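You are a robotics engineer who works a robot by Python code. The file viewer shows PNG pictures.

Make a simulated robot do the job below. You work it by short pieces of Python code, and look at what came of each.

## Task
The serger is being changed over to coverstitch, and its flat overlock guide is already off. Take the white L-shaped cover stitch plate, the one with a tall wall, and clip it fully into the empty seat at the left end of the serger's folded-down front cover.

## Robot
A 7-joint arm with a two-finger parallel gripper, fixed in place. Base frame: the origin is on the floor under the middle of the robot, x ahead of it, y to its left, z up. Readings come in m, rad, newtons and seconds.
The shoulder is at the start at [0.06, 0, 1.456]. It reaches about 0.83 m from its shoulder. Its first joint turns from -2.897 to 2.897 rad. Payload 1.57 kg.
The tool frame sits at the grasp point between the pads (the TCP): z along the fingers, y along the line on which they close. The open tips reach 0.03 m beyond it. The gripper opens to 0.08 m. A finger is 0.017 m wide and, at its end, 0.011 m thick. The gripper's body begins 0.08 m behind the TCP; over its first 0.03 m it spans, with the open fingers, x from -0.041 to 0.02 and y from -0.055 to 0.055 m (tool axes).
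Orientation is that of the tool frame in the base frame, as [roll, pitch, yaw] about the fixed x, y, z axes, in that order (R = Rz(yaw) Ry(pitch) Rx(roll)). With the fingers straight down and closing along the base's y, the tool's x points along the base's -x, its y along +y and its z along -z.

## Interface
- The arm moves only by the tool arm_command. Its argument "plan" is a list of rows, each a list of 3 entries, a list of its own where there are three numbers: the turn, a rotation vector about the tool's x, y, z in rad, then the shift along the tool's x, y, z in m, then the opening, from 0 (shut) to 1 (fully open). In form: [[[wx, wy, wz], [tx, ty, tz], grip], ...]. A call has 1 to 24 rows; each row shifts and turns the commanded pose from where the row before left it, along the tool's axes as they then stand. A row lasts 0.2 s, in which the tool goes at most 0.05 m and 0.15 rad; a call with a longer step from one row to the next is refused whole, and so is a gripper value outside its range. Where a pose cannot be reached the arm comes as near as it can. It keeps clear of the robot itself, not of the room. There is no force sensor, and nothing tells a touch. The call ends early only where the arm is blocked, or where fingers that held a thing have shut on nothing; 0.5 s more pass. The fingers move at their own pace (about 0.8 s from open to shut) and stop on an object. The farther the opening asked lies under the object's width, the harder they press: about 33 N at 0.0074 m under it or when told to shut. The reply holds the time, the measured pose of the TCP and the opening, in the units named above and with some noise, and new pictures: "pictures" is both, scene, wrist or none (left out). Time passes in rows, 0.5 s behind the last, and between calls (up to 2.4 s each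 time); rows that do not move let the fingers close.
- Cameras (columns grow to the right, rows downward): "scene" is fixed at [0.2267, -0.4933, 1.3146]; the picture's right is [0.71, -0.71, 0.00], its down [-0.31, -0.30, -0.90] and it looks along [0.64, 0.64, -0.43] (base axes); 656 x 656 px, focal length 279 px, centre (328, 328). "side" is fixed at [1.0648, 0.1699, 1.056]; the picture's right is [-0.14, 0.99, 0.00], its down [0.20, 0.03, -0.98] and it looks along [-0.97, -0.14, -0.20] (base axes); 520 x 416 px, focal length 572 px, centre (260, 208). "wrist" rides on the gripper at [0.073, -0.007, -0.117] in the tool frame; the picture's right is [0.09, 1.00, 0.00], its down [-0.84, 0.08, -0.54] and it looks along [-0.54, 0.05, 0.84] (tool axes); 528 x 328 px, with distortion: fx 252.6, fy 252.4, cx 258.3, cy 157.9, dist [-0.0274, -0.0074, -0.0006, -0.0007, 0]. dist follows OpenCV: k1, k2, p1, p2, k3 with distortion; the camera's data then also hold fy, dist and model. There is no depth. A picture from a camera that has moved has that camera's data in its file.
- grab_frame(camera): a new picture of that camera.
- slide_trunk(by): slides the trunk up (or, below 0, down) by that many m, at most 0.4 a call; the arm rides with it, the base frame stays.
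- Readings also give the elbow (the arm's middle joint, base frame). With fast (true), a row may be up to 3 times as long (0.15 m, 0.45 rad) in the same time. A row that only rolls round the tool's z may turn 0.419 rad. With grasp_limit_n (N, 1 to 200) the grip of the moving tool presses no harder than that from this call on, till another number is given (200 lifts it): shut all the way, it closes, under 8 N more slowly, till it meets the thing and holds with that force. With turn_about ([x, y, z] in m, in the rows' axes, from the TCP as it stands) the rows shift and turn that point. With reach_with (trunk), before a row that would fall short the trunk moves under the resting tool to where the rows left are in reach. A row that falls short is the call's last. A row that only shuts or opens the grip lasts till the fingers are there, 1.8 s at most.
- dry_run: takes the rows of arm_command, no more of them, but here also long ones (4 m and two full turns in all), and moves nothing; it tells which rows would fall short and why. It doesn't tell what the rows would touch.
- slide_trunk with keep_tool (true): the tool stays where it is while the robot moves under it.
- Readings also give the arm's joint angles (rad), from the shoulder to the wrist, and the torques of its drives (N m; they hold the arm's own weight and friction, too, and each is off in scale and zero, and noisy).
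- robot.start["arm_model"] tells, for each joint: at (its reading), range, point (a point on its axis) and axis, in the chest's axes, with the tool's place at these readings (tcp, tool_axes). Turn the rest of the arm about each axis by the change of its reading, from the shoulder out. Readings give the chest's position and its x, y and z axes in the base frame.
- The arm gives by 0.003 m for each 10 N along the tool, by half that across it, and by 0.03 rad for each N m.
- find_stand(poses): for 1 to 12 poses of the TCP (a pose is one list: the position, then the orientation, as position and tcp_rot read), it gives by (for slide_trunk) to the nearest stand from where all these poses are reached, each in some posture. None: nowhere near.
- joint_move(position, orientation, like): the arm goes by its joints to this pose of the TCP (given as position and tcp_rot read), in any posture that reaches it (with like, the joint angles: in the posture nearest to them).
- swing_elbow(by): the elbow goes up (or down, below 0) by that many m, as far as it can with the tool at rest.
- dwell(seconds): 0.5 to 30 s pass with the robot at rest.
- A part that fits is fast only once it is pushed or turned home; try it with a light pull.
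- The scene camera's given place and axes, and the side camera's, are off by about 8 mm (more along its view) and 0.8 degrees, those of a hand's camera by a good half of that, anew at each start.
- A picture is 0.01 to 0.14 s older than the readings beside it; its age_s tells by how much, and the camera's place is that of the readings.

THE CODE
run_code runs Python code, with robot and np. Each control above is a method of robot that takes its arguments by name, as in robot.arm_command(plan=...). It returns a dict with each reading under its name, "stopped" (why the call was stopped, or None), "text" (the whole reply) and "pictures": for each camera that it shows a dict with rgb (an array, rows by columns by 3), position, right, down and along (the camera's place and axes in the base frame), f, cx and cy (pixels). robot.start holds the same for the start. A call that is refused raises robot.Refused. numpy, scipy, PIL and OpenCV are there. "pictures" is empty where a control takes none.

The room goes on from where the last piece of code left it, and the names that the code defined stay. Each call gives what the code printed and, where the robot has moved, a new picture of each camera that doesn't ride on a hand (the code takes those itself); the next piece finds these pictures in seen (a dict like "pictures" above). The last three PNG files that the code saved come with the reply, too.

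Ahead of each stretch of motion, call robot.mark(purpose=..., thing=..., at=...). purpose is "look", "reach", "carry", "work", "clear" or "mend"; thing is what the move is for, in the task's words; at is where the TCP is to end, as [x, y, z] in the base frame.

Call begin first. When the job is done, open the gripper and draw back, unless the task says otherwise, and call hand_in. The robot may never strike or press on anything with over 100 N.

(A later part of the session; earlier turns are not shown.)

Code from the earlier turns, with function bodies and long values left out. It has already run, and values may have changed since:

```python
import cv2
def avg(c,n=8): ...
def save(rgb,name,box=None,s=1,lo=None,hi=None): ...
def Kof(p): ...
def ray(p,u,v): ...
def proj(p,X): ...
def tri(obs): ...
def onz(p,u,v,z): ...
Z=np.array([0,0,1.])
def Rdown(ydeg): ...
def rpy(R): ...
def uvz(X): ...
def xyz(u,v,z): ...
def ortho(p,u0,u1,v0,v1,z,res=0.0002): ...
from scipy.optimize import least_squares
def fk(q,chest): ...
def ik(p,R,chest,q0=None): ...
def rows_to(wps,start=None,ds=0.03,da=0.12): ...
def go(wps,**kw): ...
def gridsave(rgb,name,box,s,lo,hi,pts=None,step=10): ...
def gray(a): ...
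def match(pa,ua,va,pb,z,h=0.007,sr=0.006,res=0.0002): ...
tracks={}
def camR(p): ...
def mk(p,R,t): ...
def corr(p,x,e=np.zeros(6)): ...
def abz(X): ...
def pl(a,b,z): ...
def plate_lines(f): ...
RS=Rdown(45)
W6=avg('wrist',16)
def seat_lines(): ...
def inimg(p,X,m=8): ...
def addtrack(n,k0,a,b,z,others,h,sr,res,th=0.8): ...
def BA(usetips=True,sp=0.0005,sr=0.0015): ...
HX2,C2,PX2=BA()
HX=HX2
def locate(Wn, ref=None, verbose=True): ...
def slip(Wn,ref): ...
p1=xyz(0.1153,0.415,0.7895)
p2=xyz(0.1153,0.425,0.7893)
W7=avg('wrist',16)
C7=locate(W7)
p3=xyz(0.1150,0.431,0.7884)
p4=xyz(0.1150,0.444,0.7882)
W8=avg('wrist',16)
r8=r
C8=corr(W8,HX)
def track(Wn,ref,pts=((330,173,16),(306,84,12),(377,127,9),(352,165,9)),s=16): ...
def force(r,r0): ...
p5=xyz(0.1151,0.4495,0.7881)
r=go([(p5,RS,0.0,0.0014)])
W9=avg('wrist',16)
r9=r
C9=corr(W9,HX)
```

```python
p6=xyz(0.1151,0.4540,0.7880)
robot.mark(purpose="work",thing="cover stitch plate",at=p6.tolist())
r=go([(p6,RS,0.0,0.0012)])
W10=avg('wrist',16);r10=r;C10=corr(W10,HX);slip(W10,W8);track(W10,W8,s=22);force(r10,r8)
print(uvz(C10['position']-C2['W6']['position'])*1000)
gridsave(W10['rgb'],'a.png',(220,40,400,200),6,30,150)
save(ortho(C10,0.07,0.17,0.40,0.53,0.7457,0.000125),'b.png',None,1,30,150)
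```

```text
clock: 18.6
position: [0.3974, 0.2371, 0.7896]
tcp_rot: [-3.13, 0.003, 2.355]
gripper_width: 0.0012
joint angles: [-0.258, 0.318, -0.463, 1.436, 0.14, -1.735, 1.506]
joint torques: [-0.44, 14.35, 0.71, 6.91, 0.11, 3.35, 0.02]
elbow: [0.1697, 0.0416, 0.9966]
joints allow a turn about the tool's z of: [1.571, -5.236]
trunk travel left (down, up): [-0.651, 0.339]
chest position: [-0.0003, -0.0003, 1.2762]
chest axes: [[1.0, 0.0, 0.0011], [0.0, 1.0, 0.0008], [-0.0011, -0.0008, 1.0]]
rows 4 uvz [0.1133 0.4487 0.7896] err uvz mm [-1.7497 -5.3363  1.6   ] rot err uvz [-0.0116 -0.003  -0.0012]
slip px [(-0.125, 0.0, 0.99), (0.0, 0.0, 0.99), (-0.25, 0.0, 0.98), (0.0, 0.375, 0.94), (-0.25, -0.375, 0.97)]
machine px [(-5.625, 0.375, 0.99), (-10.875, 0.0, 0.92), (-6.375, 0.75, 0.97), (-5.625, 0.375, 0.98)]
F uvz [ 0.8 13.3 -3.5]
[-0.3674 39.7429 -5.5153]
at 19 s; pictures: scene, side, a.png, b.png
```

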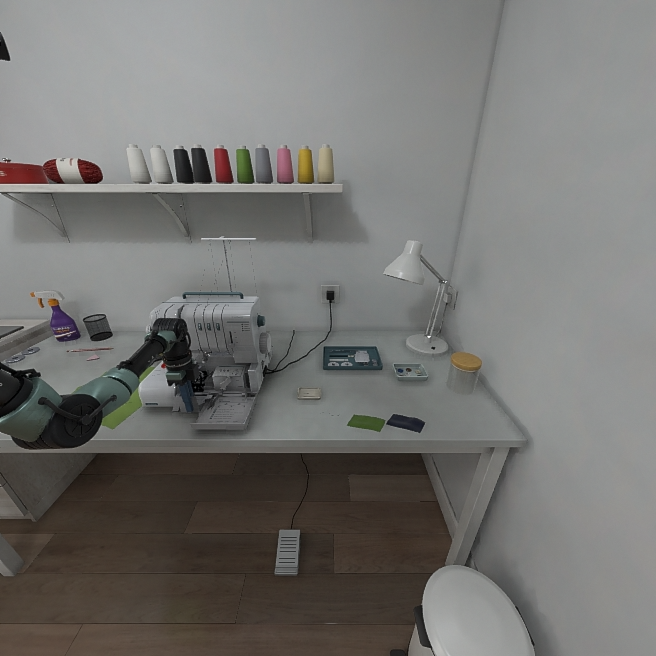

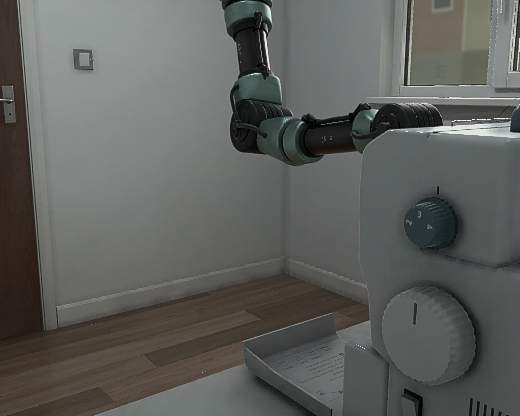

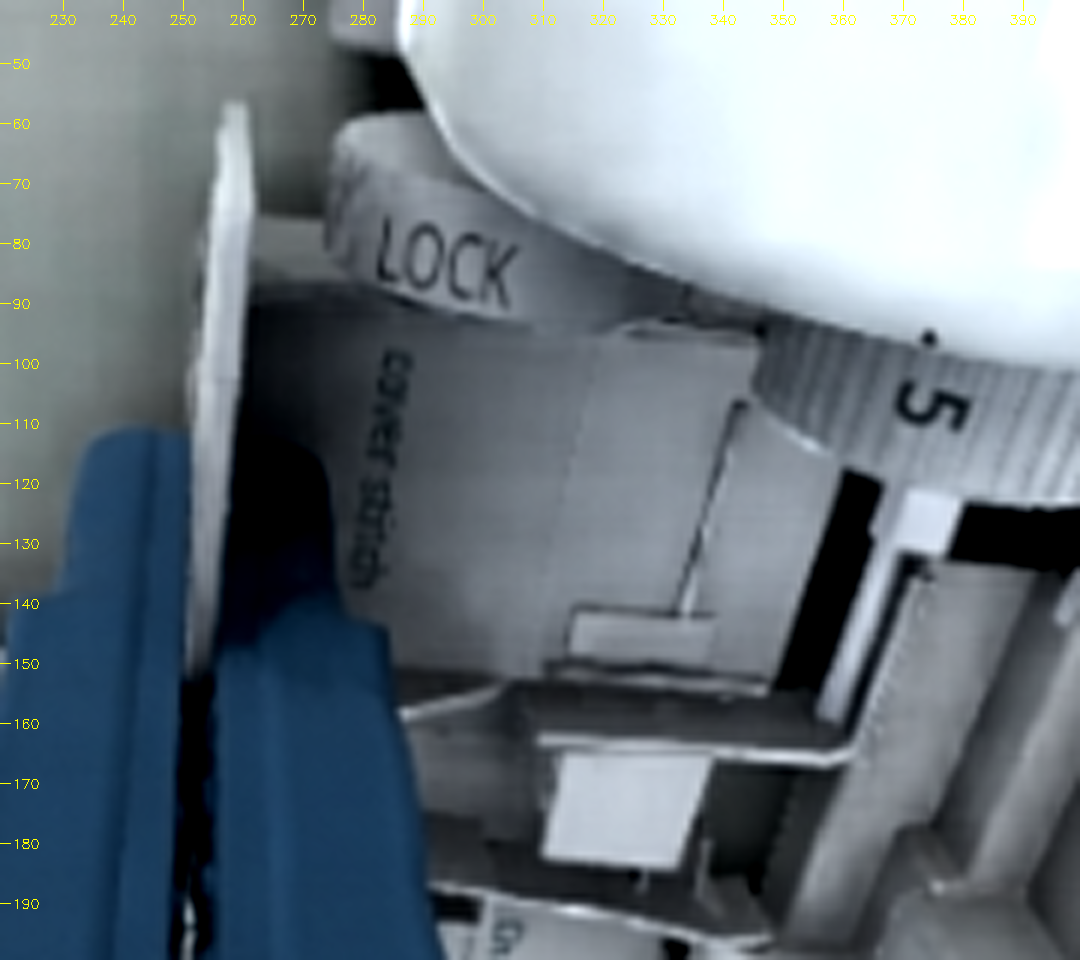

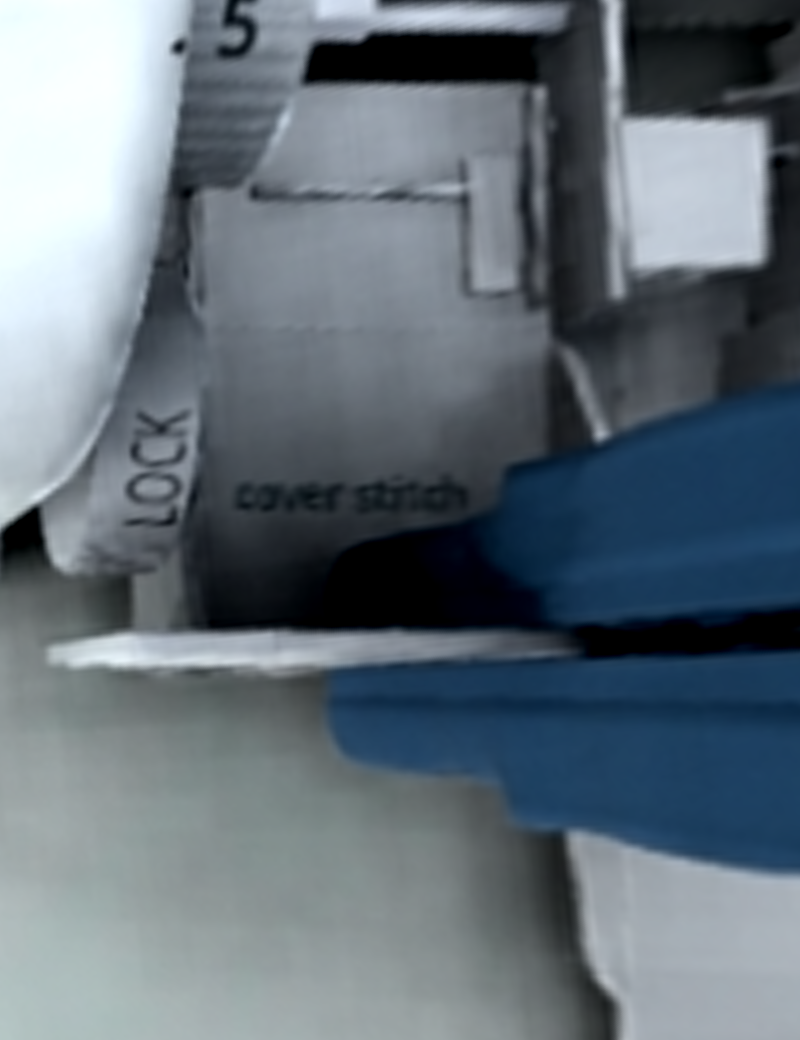

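```python
p7=xyz(0.1148,0.4450,0.7884)
robot.mark(purpose="work",thing="cover stitch plate",at=p7.tolist())
r=go([(p7,RS,0.0,0.002)])
W11=avg('wrist',16);r11=r;C11=corr(W11,HX);slip(W11,W8);track(W11,W8,s=22);force(r11,r8)
print(uvz(C11['position']-C2['W6']['position'])*1000)
gridsave(W11['rgb'],'a.png',(220,40,400,200),6,30,150)
```

```text
clock: 19.8
position: [0.3971, 0.2367, 0.7888]
tcp_rot: [-3.141, 0.001, 2.358]
gripper_width: 0.0012
joint angles: [-0.251, 0.298, -0.463, 1.461, 0.131, -1.728, 1.501]
joint torques: [1.02, 8.03, 0.65, 5.81, -0.11, -0.96, -0.1]
elbow: [0.1669, 0.0396, 0.9965]
joints allow a turn about the tool's z of: [1.571, -5.236]
trunk travel left (down, up): [-0.651, 0.339]
chest position: [0.0004, 0.0007, 1.2755]
chest axes: [[1.0, 0.0, -0.0006], [0.0, 1.0, -0.0005], [0.0006, 0.0005, 1.0]]
rows 5 uvz [0.1134 0.4482 0.7888] err uvz mm [-1.379   3.1685  0.4   ] rot err uvz [-0.0006 -0.001   0.0018]
slip px [(0.0, 0.0, 0.99), (0.0, 0.0, 1.0), (-0.125, 0.0, 0.99), (0.0, 0.125, 0.92), (0.0, 0.375, 0.98)]
machine px [(-5.625, 0.375, 0.99), (-9.375, 0.5, 0.92), (-6.375, 0.75, 0.97), (-5.625, 0.375, 0.98)]
F uvz [-0.  -6.4  5.1]
[-0.0174 38.3277 -4.95  ]
at 20 s; pictures: scene, side, a.png
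```

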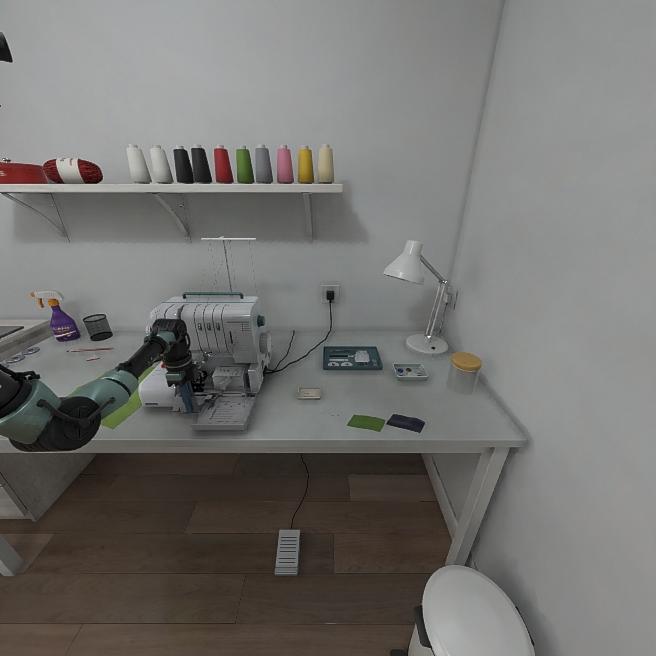

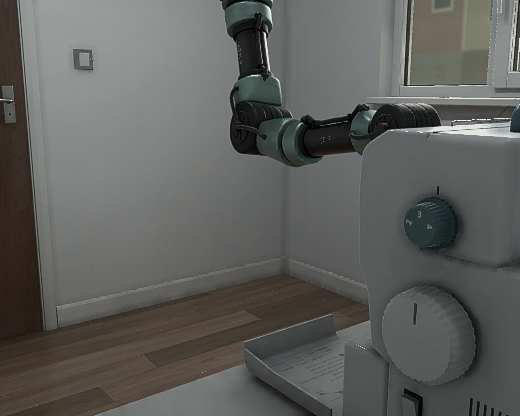

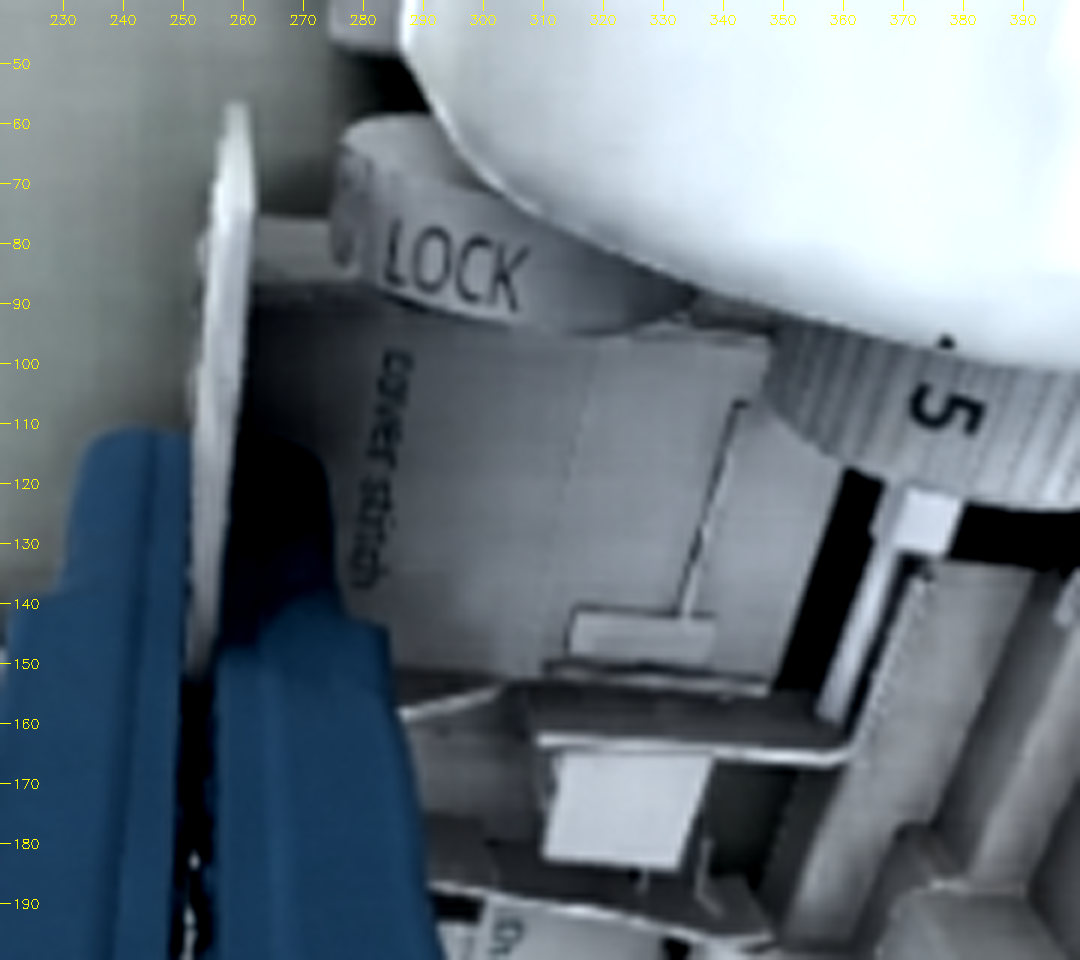

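```python
p8=xyz(0.1145,0.4478,0.7884);pe=xyz(0.125,0.405,0.865)
robot.mark(purpose="clear",thing="cover stitch plate",at=pe.tolist())
r=go([(p8,RS,0.0),(p8,RS,0.3),(xyz(0.1145,0.4478,0.845),RS,0.4,0.015),(pe,RS,1.0,0.016)])
W12=avg('wrist',16);C12=corr(W12,HX)
save(W12['rgb'],'a.png',None,2.5)
save(ortho(C12,0.05,0.30,0.35,0.54,0.7457,0.0002),'b.png',None,1,30,170)
S3=avg('scene',8)
save(S3['rgb'],'c.png',(130,330,330,450),6,20,190)
for n in ['f','c','a','o1','o2','o3','o4']:
    k,a,b=tracks[n][0];print(n,match(C2['W2'],a,b,C12,0.7457,h=0.005,sr=0.004)[1:])
```

```text
clock: 22.6
position: [0.3755, 0.1973, 0.8663]
tcp_rot: [3.137, 0.001, 2.357]
gripper_width: 0.08
joint angles: [0.052, 0.251, -0.714, 1.824, 0.178, -2.007, 1.508]
joint torques: [-0.03, 7.39, 0.91, 4.77, 0.09, 0.06, -0.06]
elbow: [0.1554, 0.0138, 0.9897]
joints allow a turn about the tool's z of: [1.396, -5.236]
trunk travel left (down, up): [-0.651, 0.339]
chest position: [-0.0003, 0.0008, 1.277]
chest axes: [[1.0, 0.0, 0.0], [0.0, 1.0, -0.0001], [0.0, 0.0001, 1.0]]
rows 10 uvz [0.126  0.405  0.8663] err uvz mm [1.0076 0.0346 1.3   ] rot err uvz [ 0.0046 -0.001   0.0008]
f (0.9712642431259155, 0.00020000000000000052, 0.00039999999999999975)
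c (0.9663208723068237, 0.0, 0.00039999999999999975)
a (0.9725894331932068, 0.0, 0.00039999999999999975)
o1 (0.34418827295303345, 0.004, -0.004)
o2 (0.42991915345191956, -0.004, 0.004)
o3 (0.9705950617790222, -0.0002000000000000001, 0.00039999999999999975)
o4 (0.9689915180206299, 0.0, 0.0002000000000000001)
at 23 s; pictures: scene, side, a.png, b.png, c.png
```

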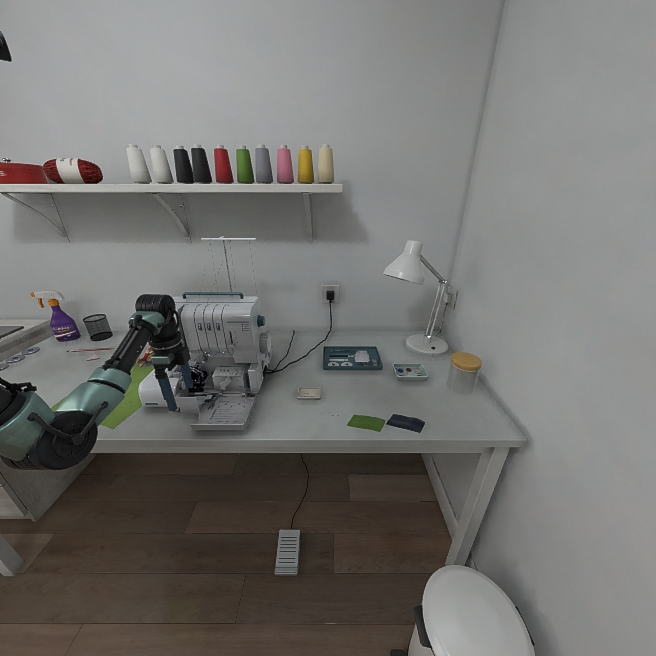

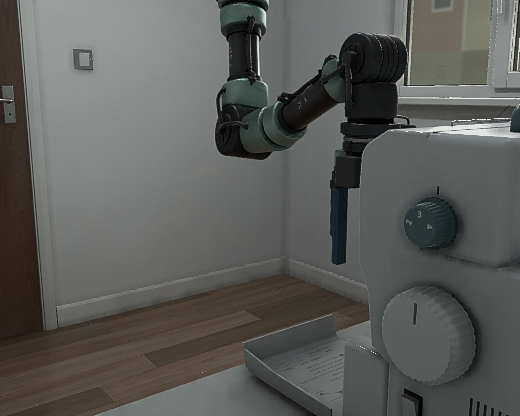

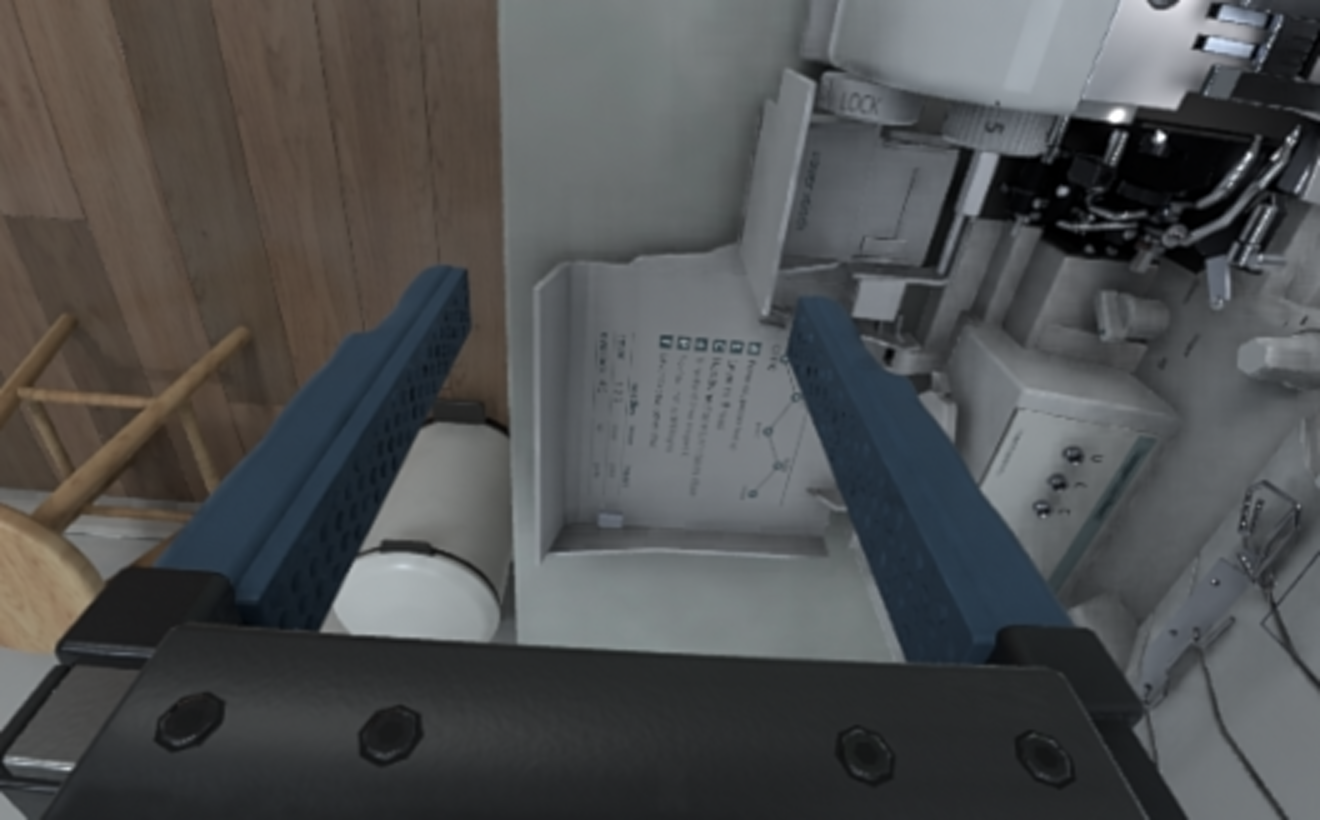

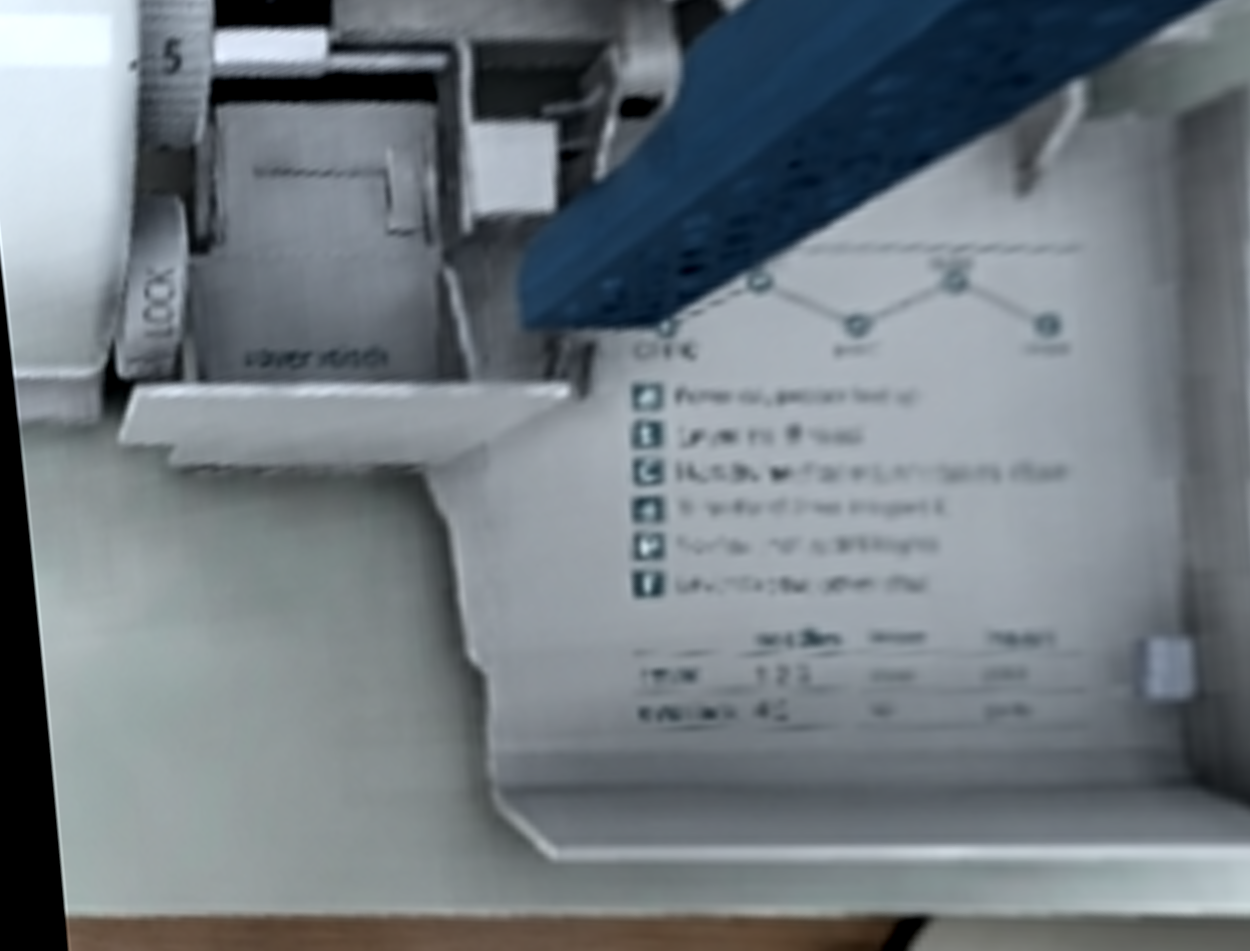

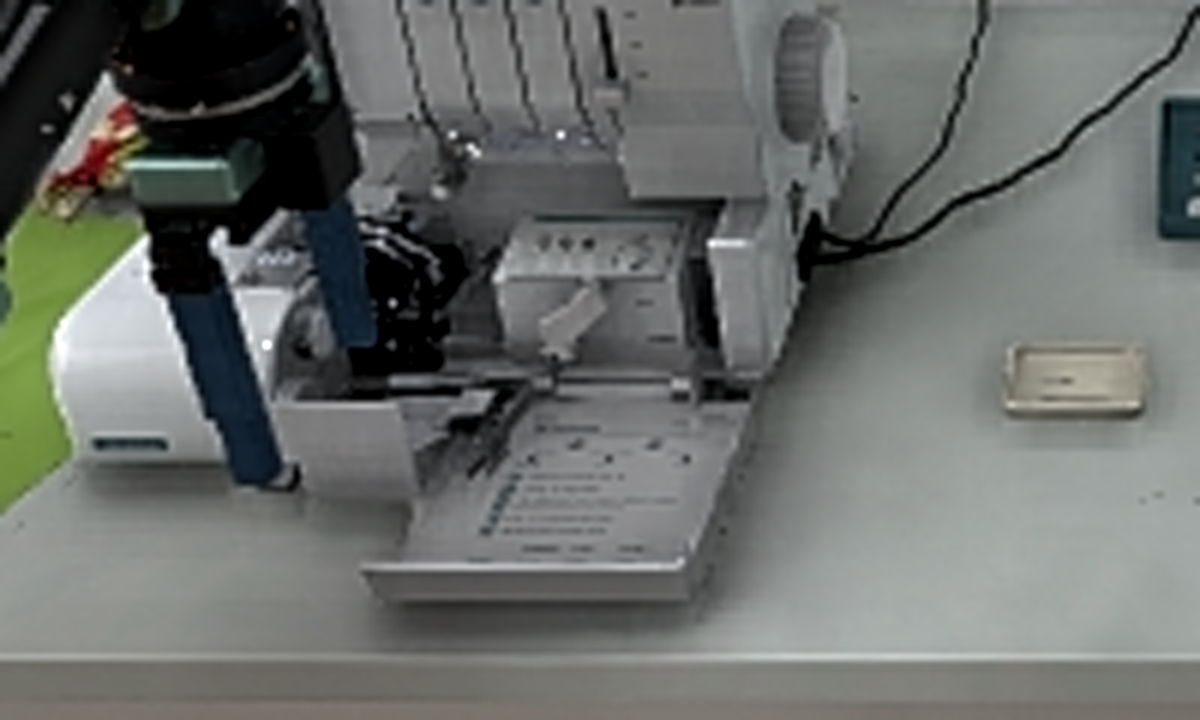

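```python
robot.mark(purpose="clear",thing="cover stitch plate",at=(pe+Z*0.08).tolist())
r=robot.slide_trunk(by=0.08);print(r['text'])
save(avg('wrist',4)['rgb'],'a.png',None,2)
```

```text
clock: 24.1
position: [0.375, 0.1986, 0.9457]
tcp_rot: [3.139, 0.001, 2.357]
gripper_width: 0.08
joint angles: [0.044, 0.251, -0.705, 1.82, 0.176, -2.005, 1.506]
joint torques: [0.32, 7.46, 0.67, 5.22, 0.06, -0.02, 0.01]
elbow: [0.1593, 0.0164, 1.0705]
trunk travel left (down, up): [-0.731, 0.259]
chest position: [0.0005, -0.0005, 1.3563]
chest axes: [[1.0, 0.0, -0.0001], [0.0, 1.0, 0.0], [0.0001, 0.0, 1.0]]
at 24 s; pictures: scene, side, a.png
```

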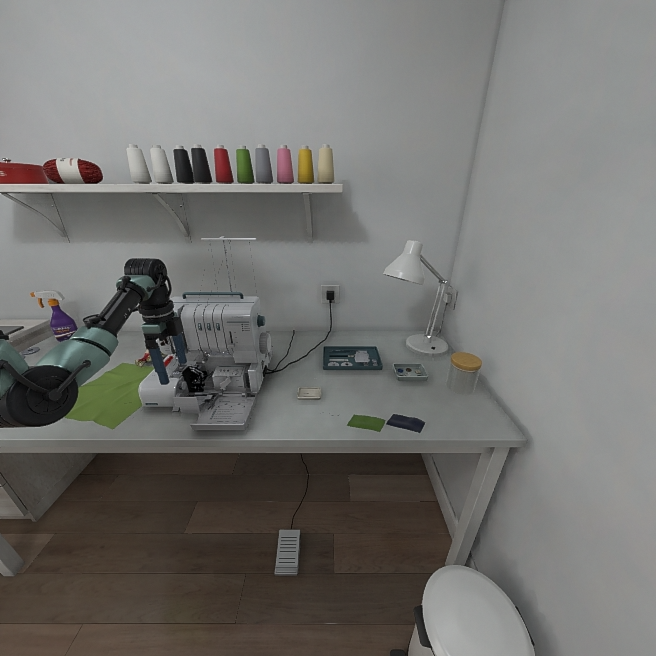

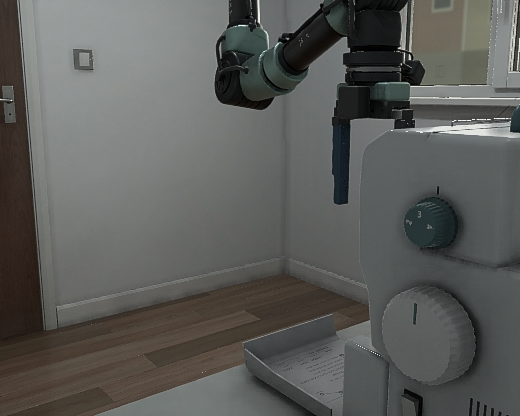

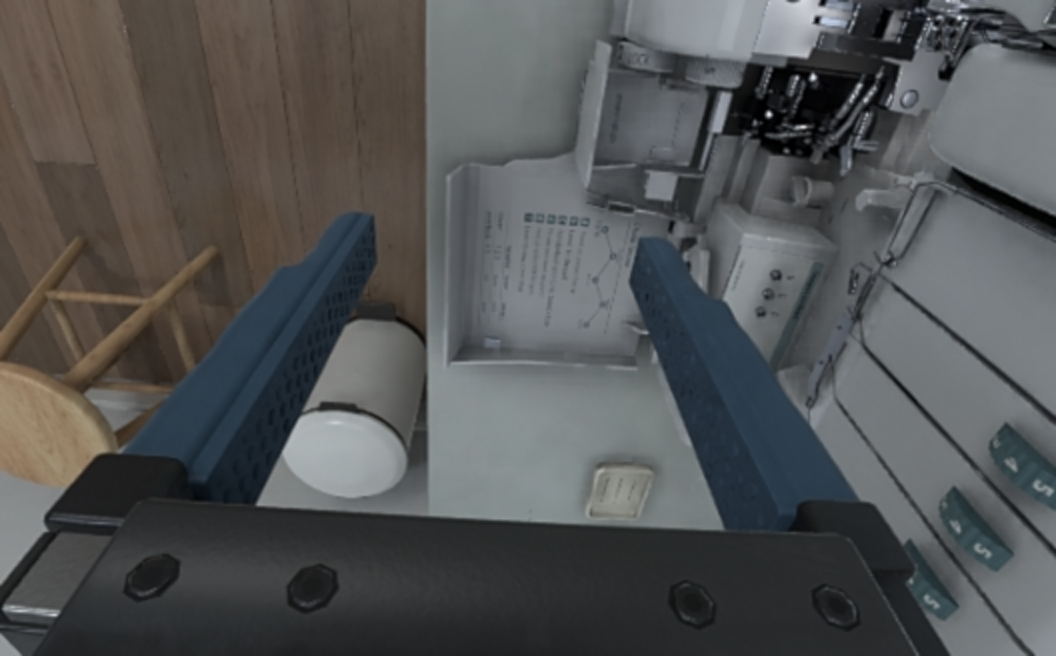

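Request:
hand_in()

```text
Handed in.
```

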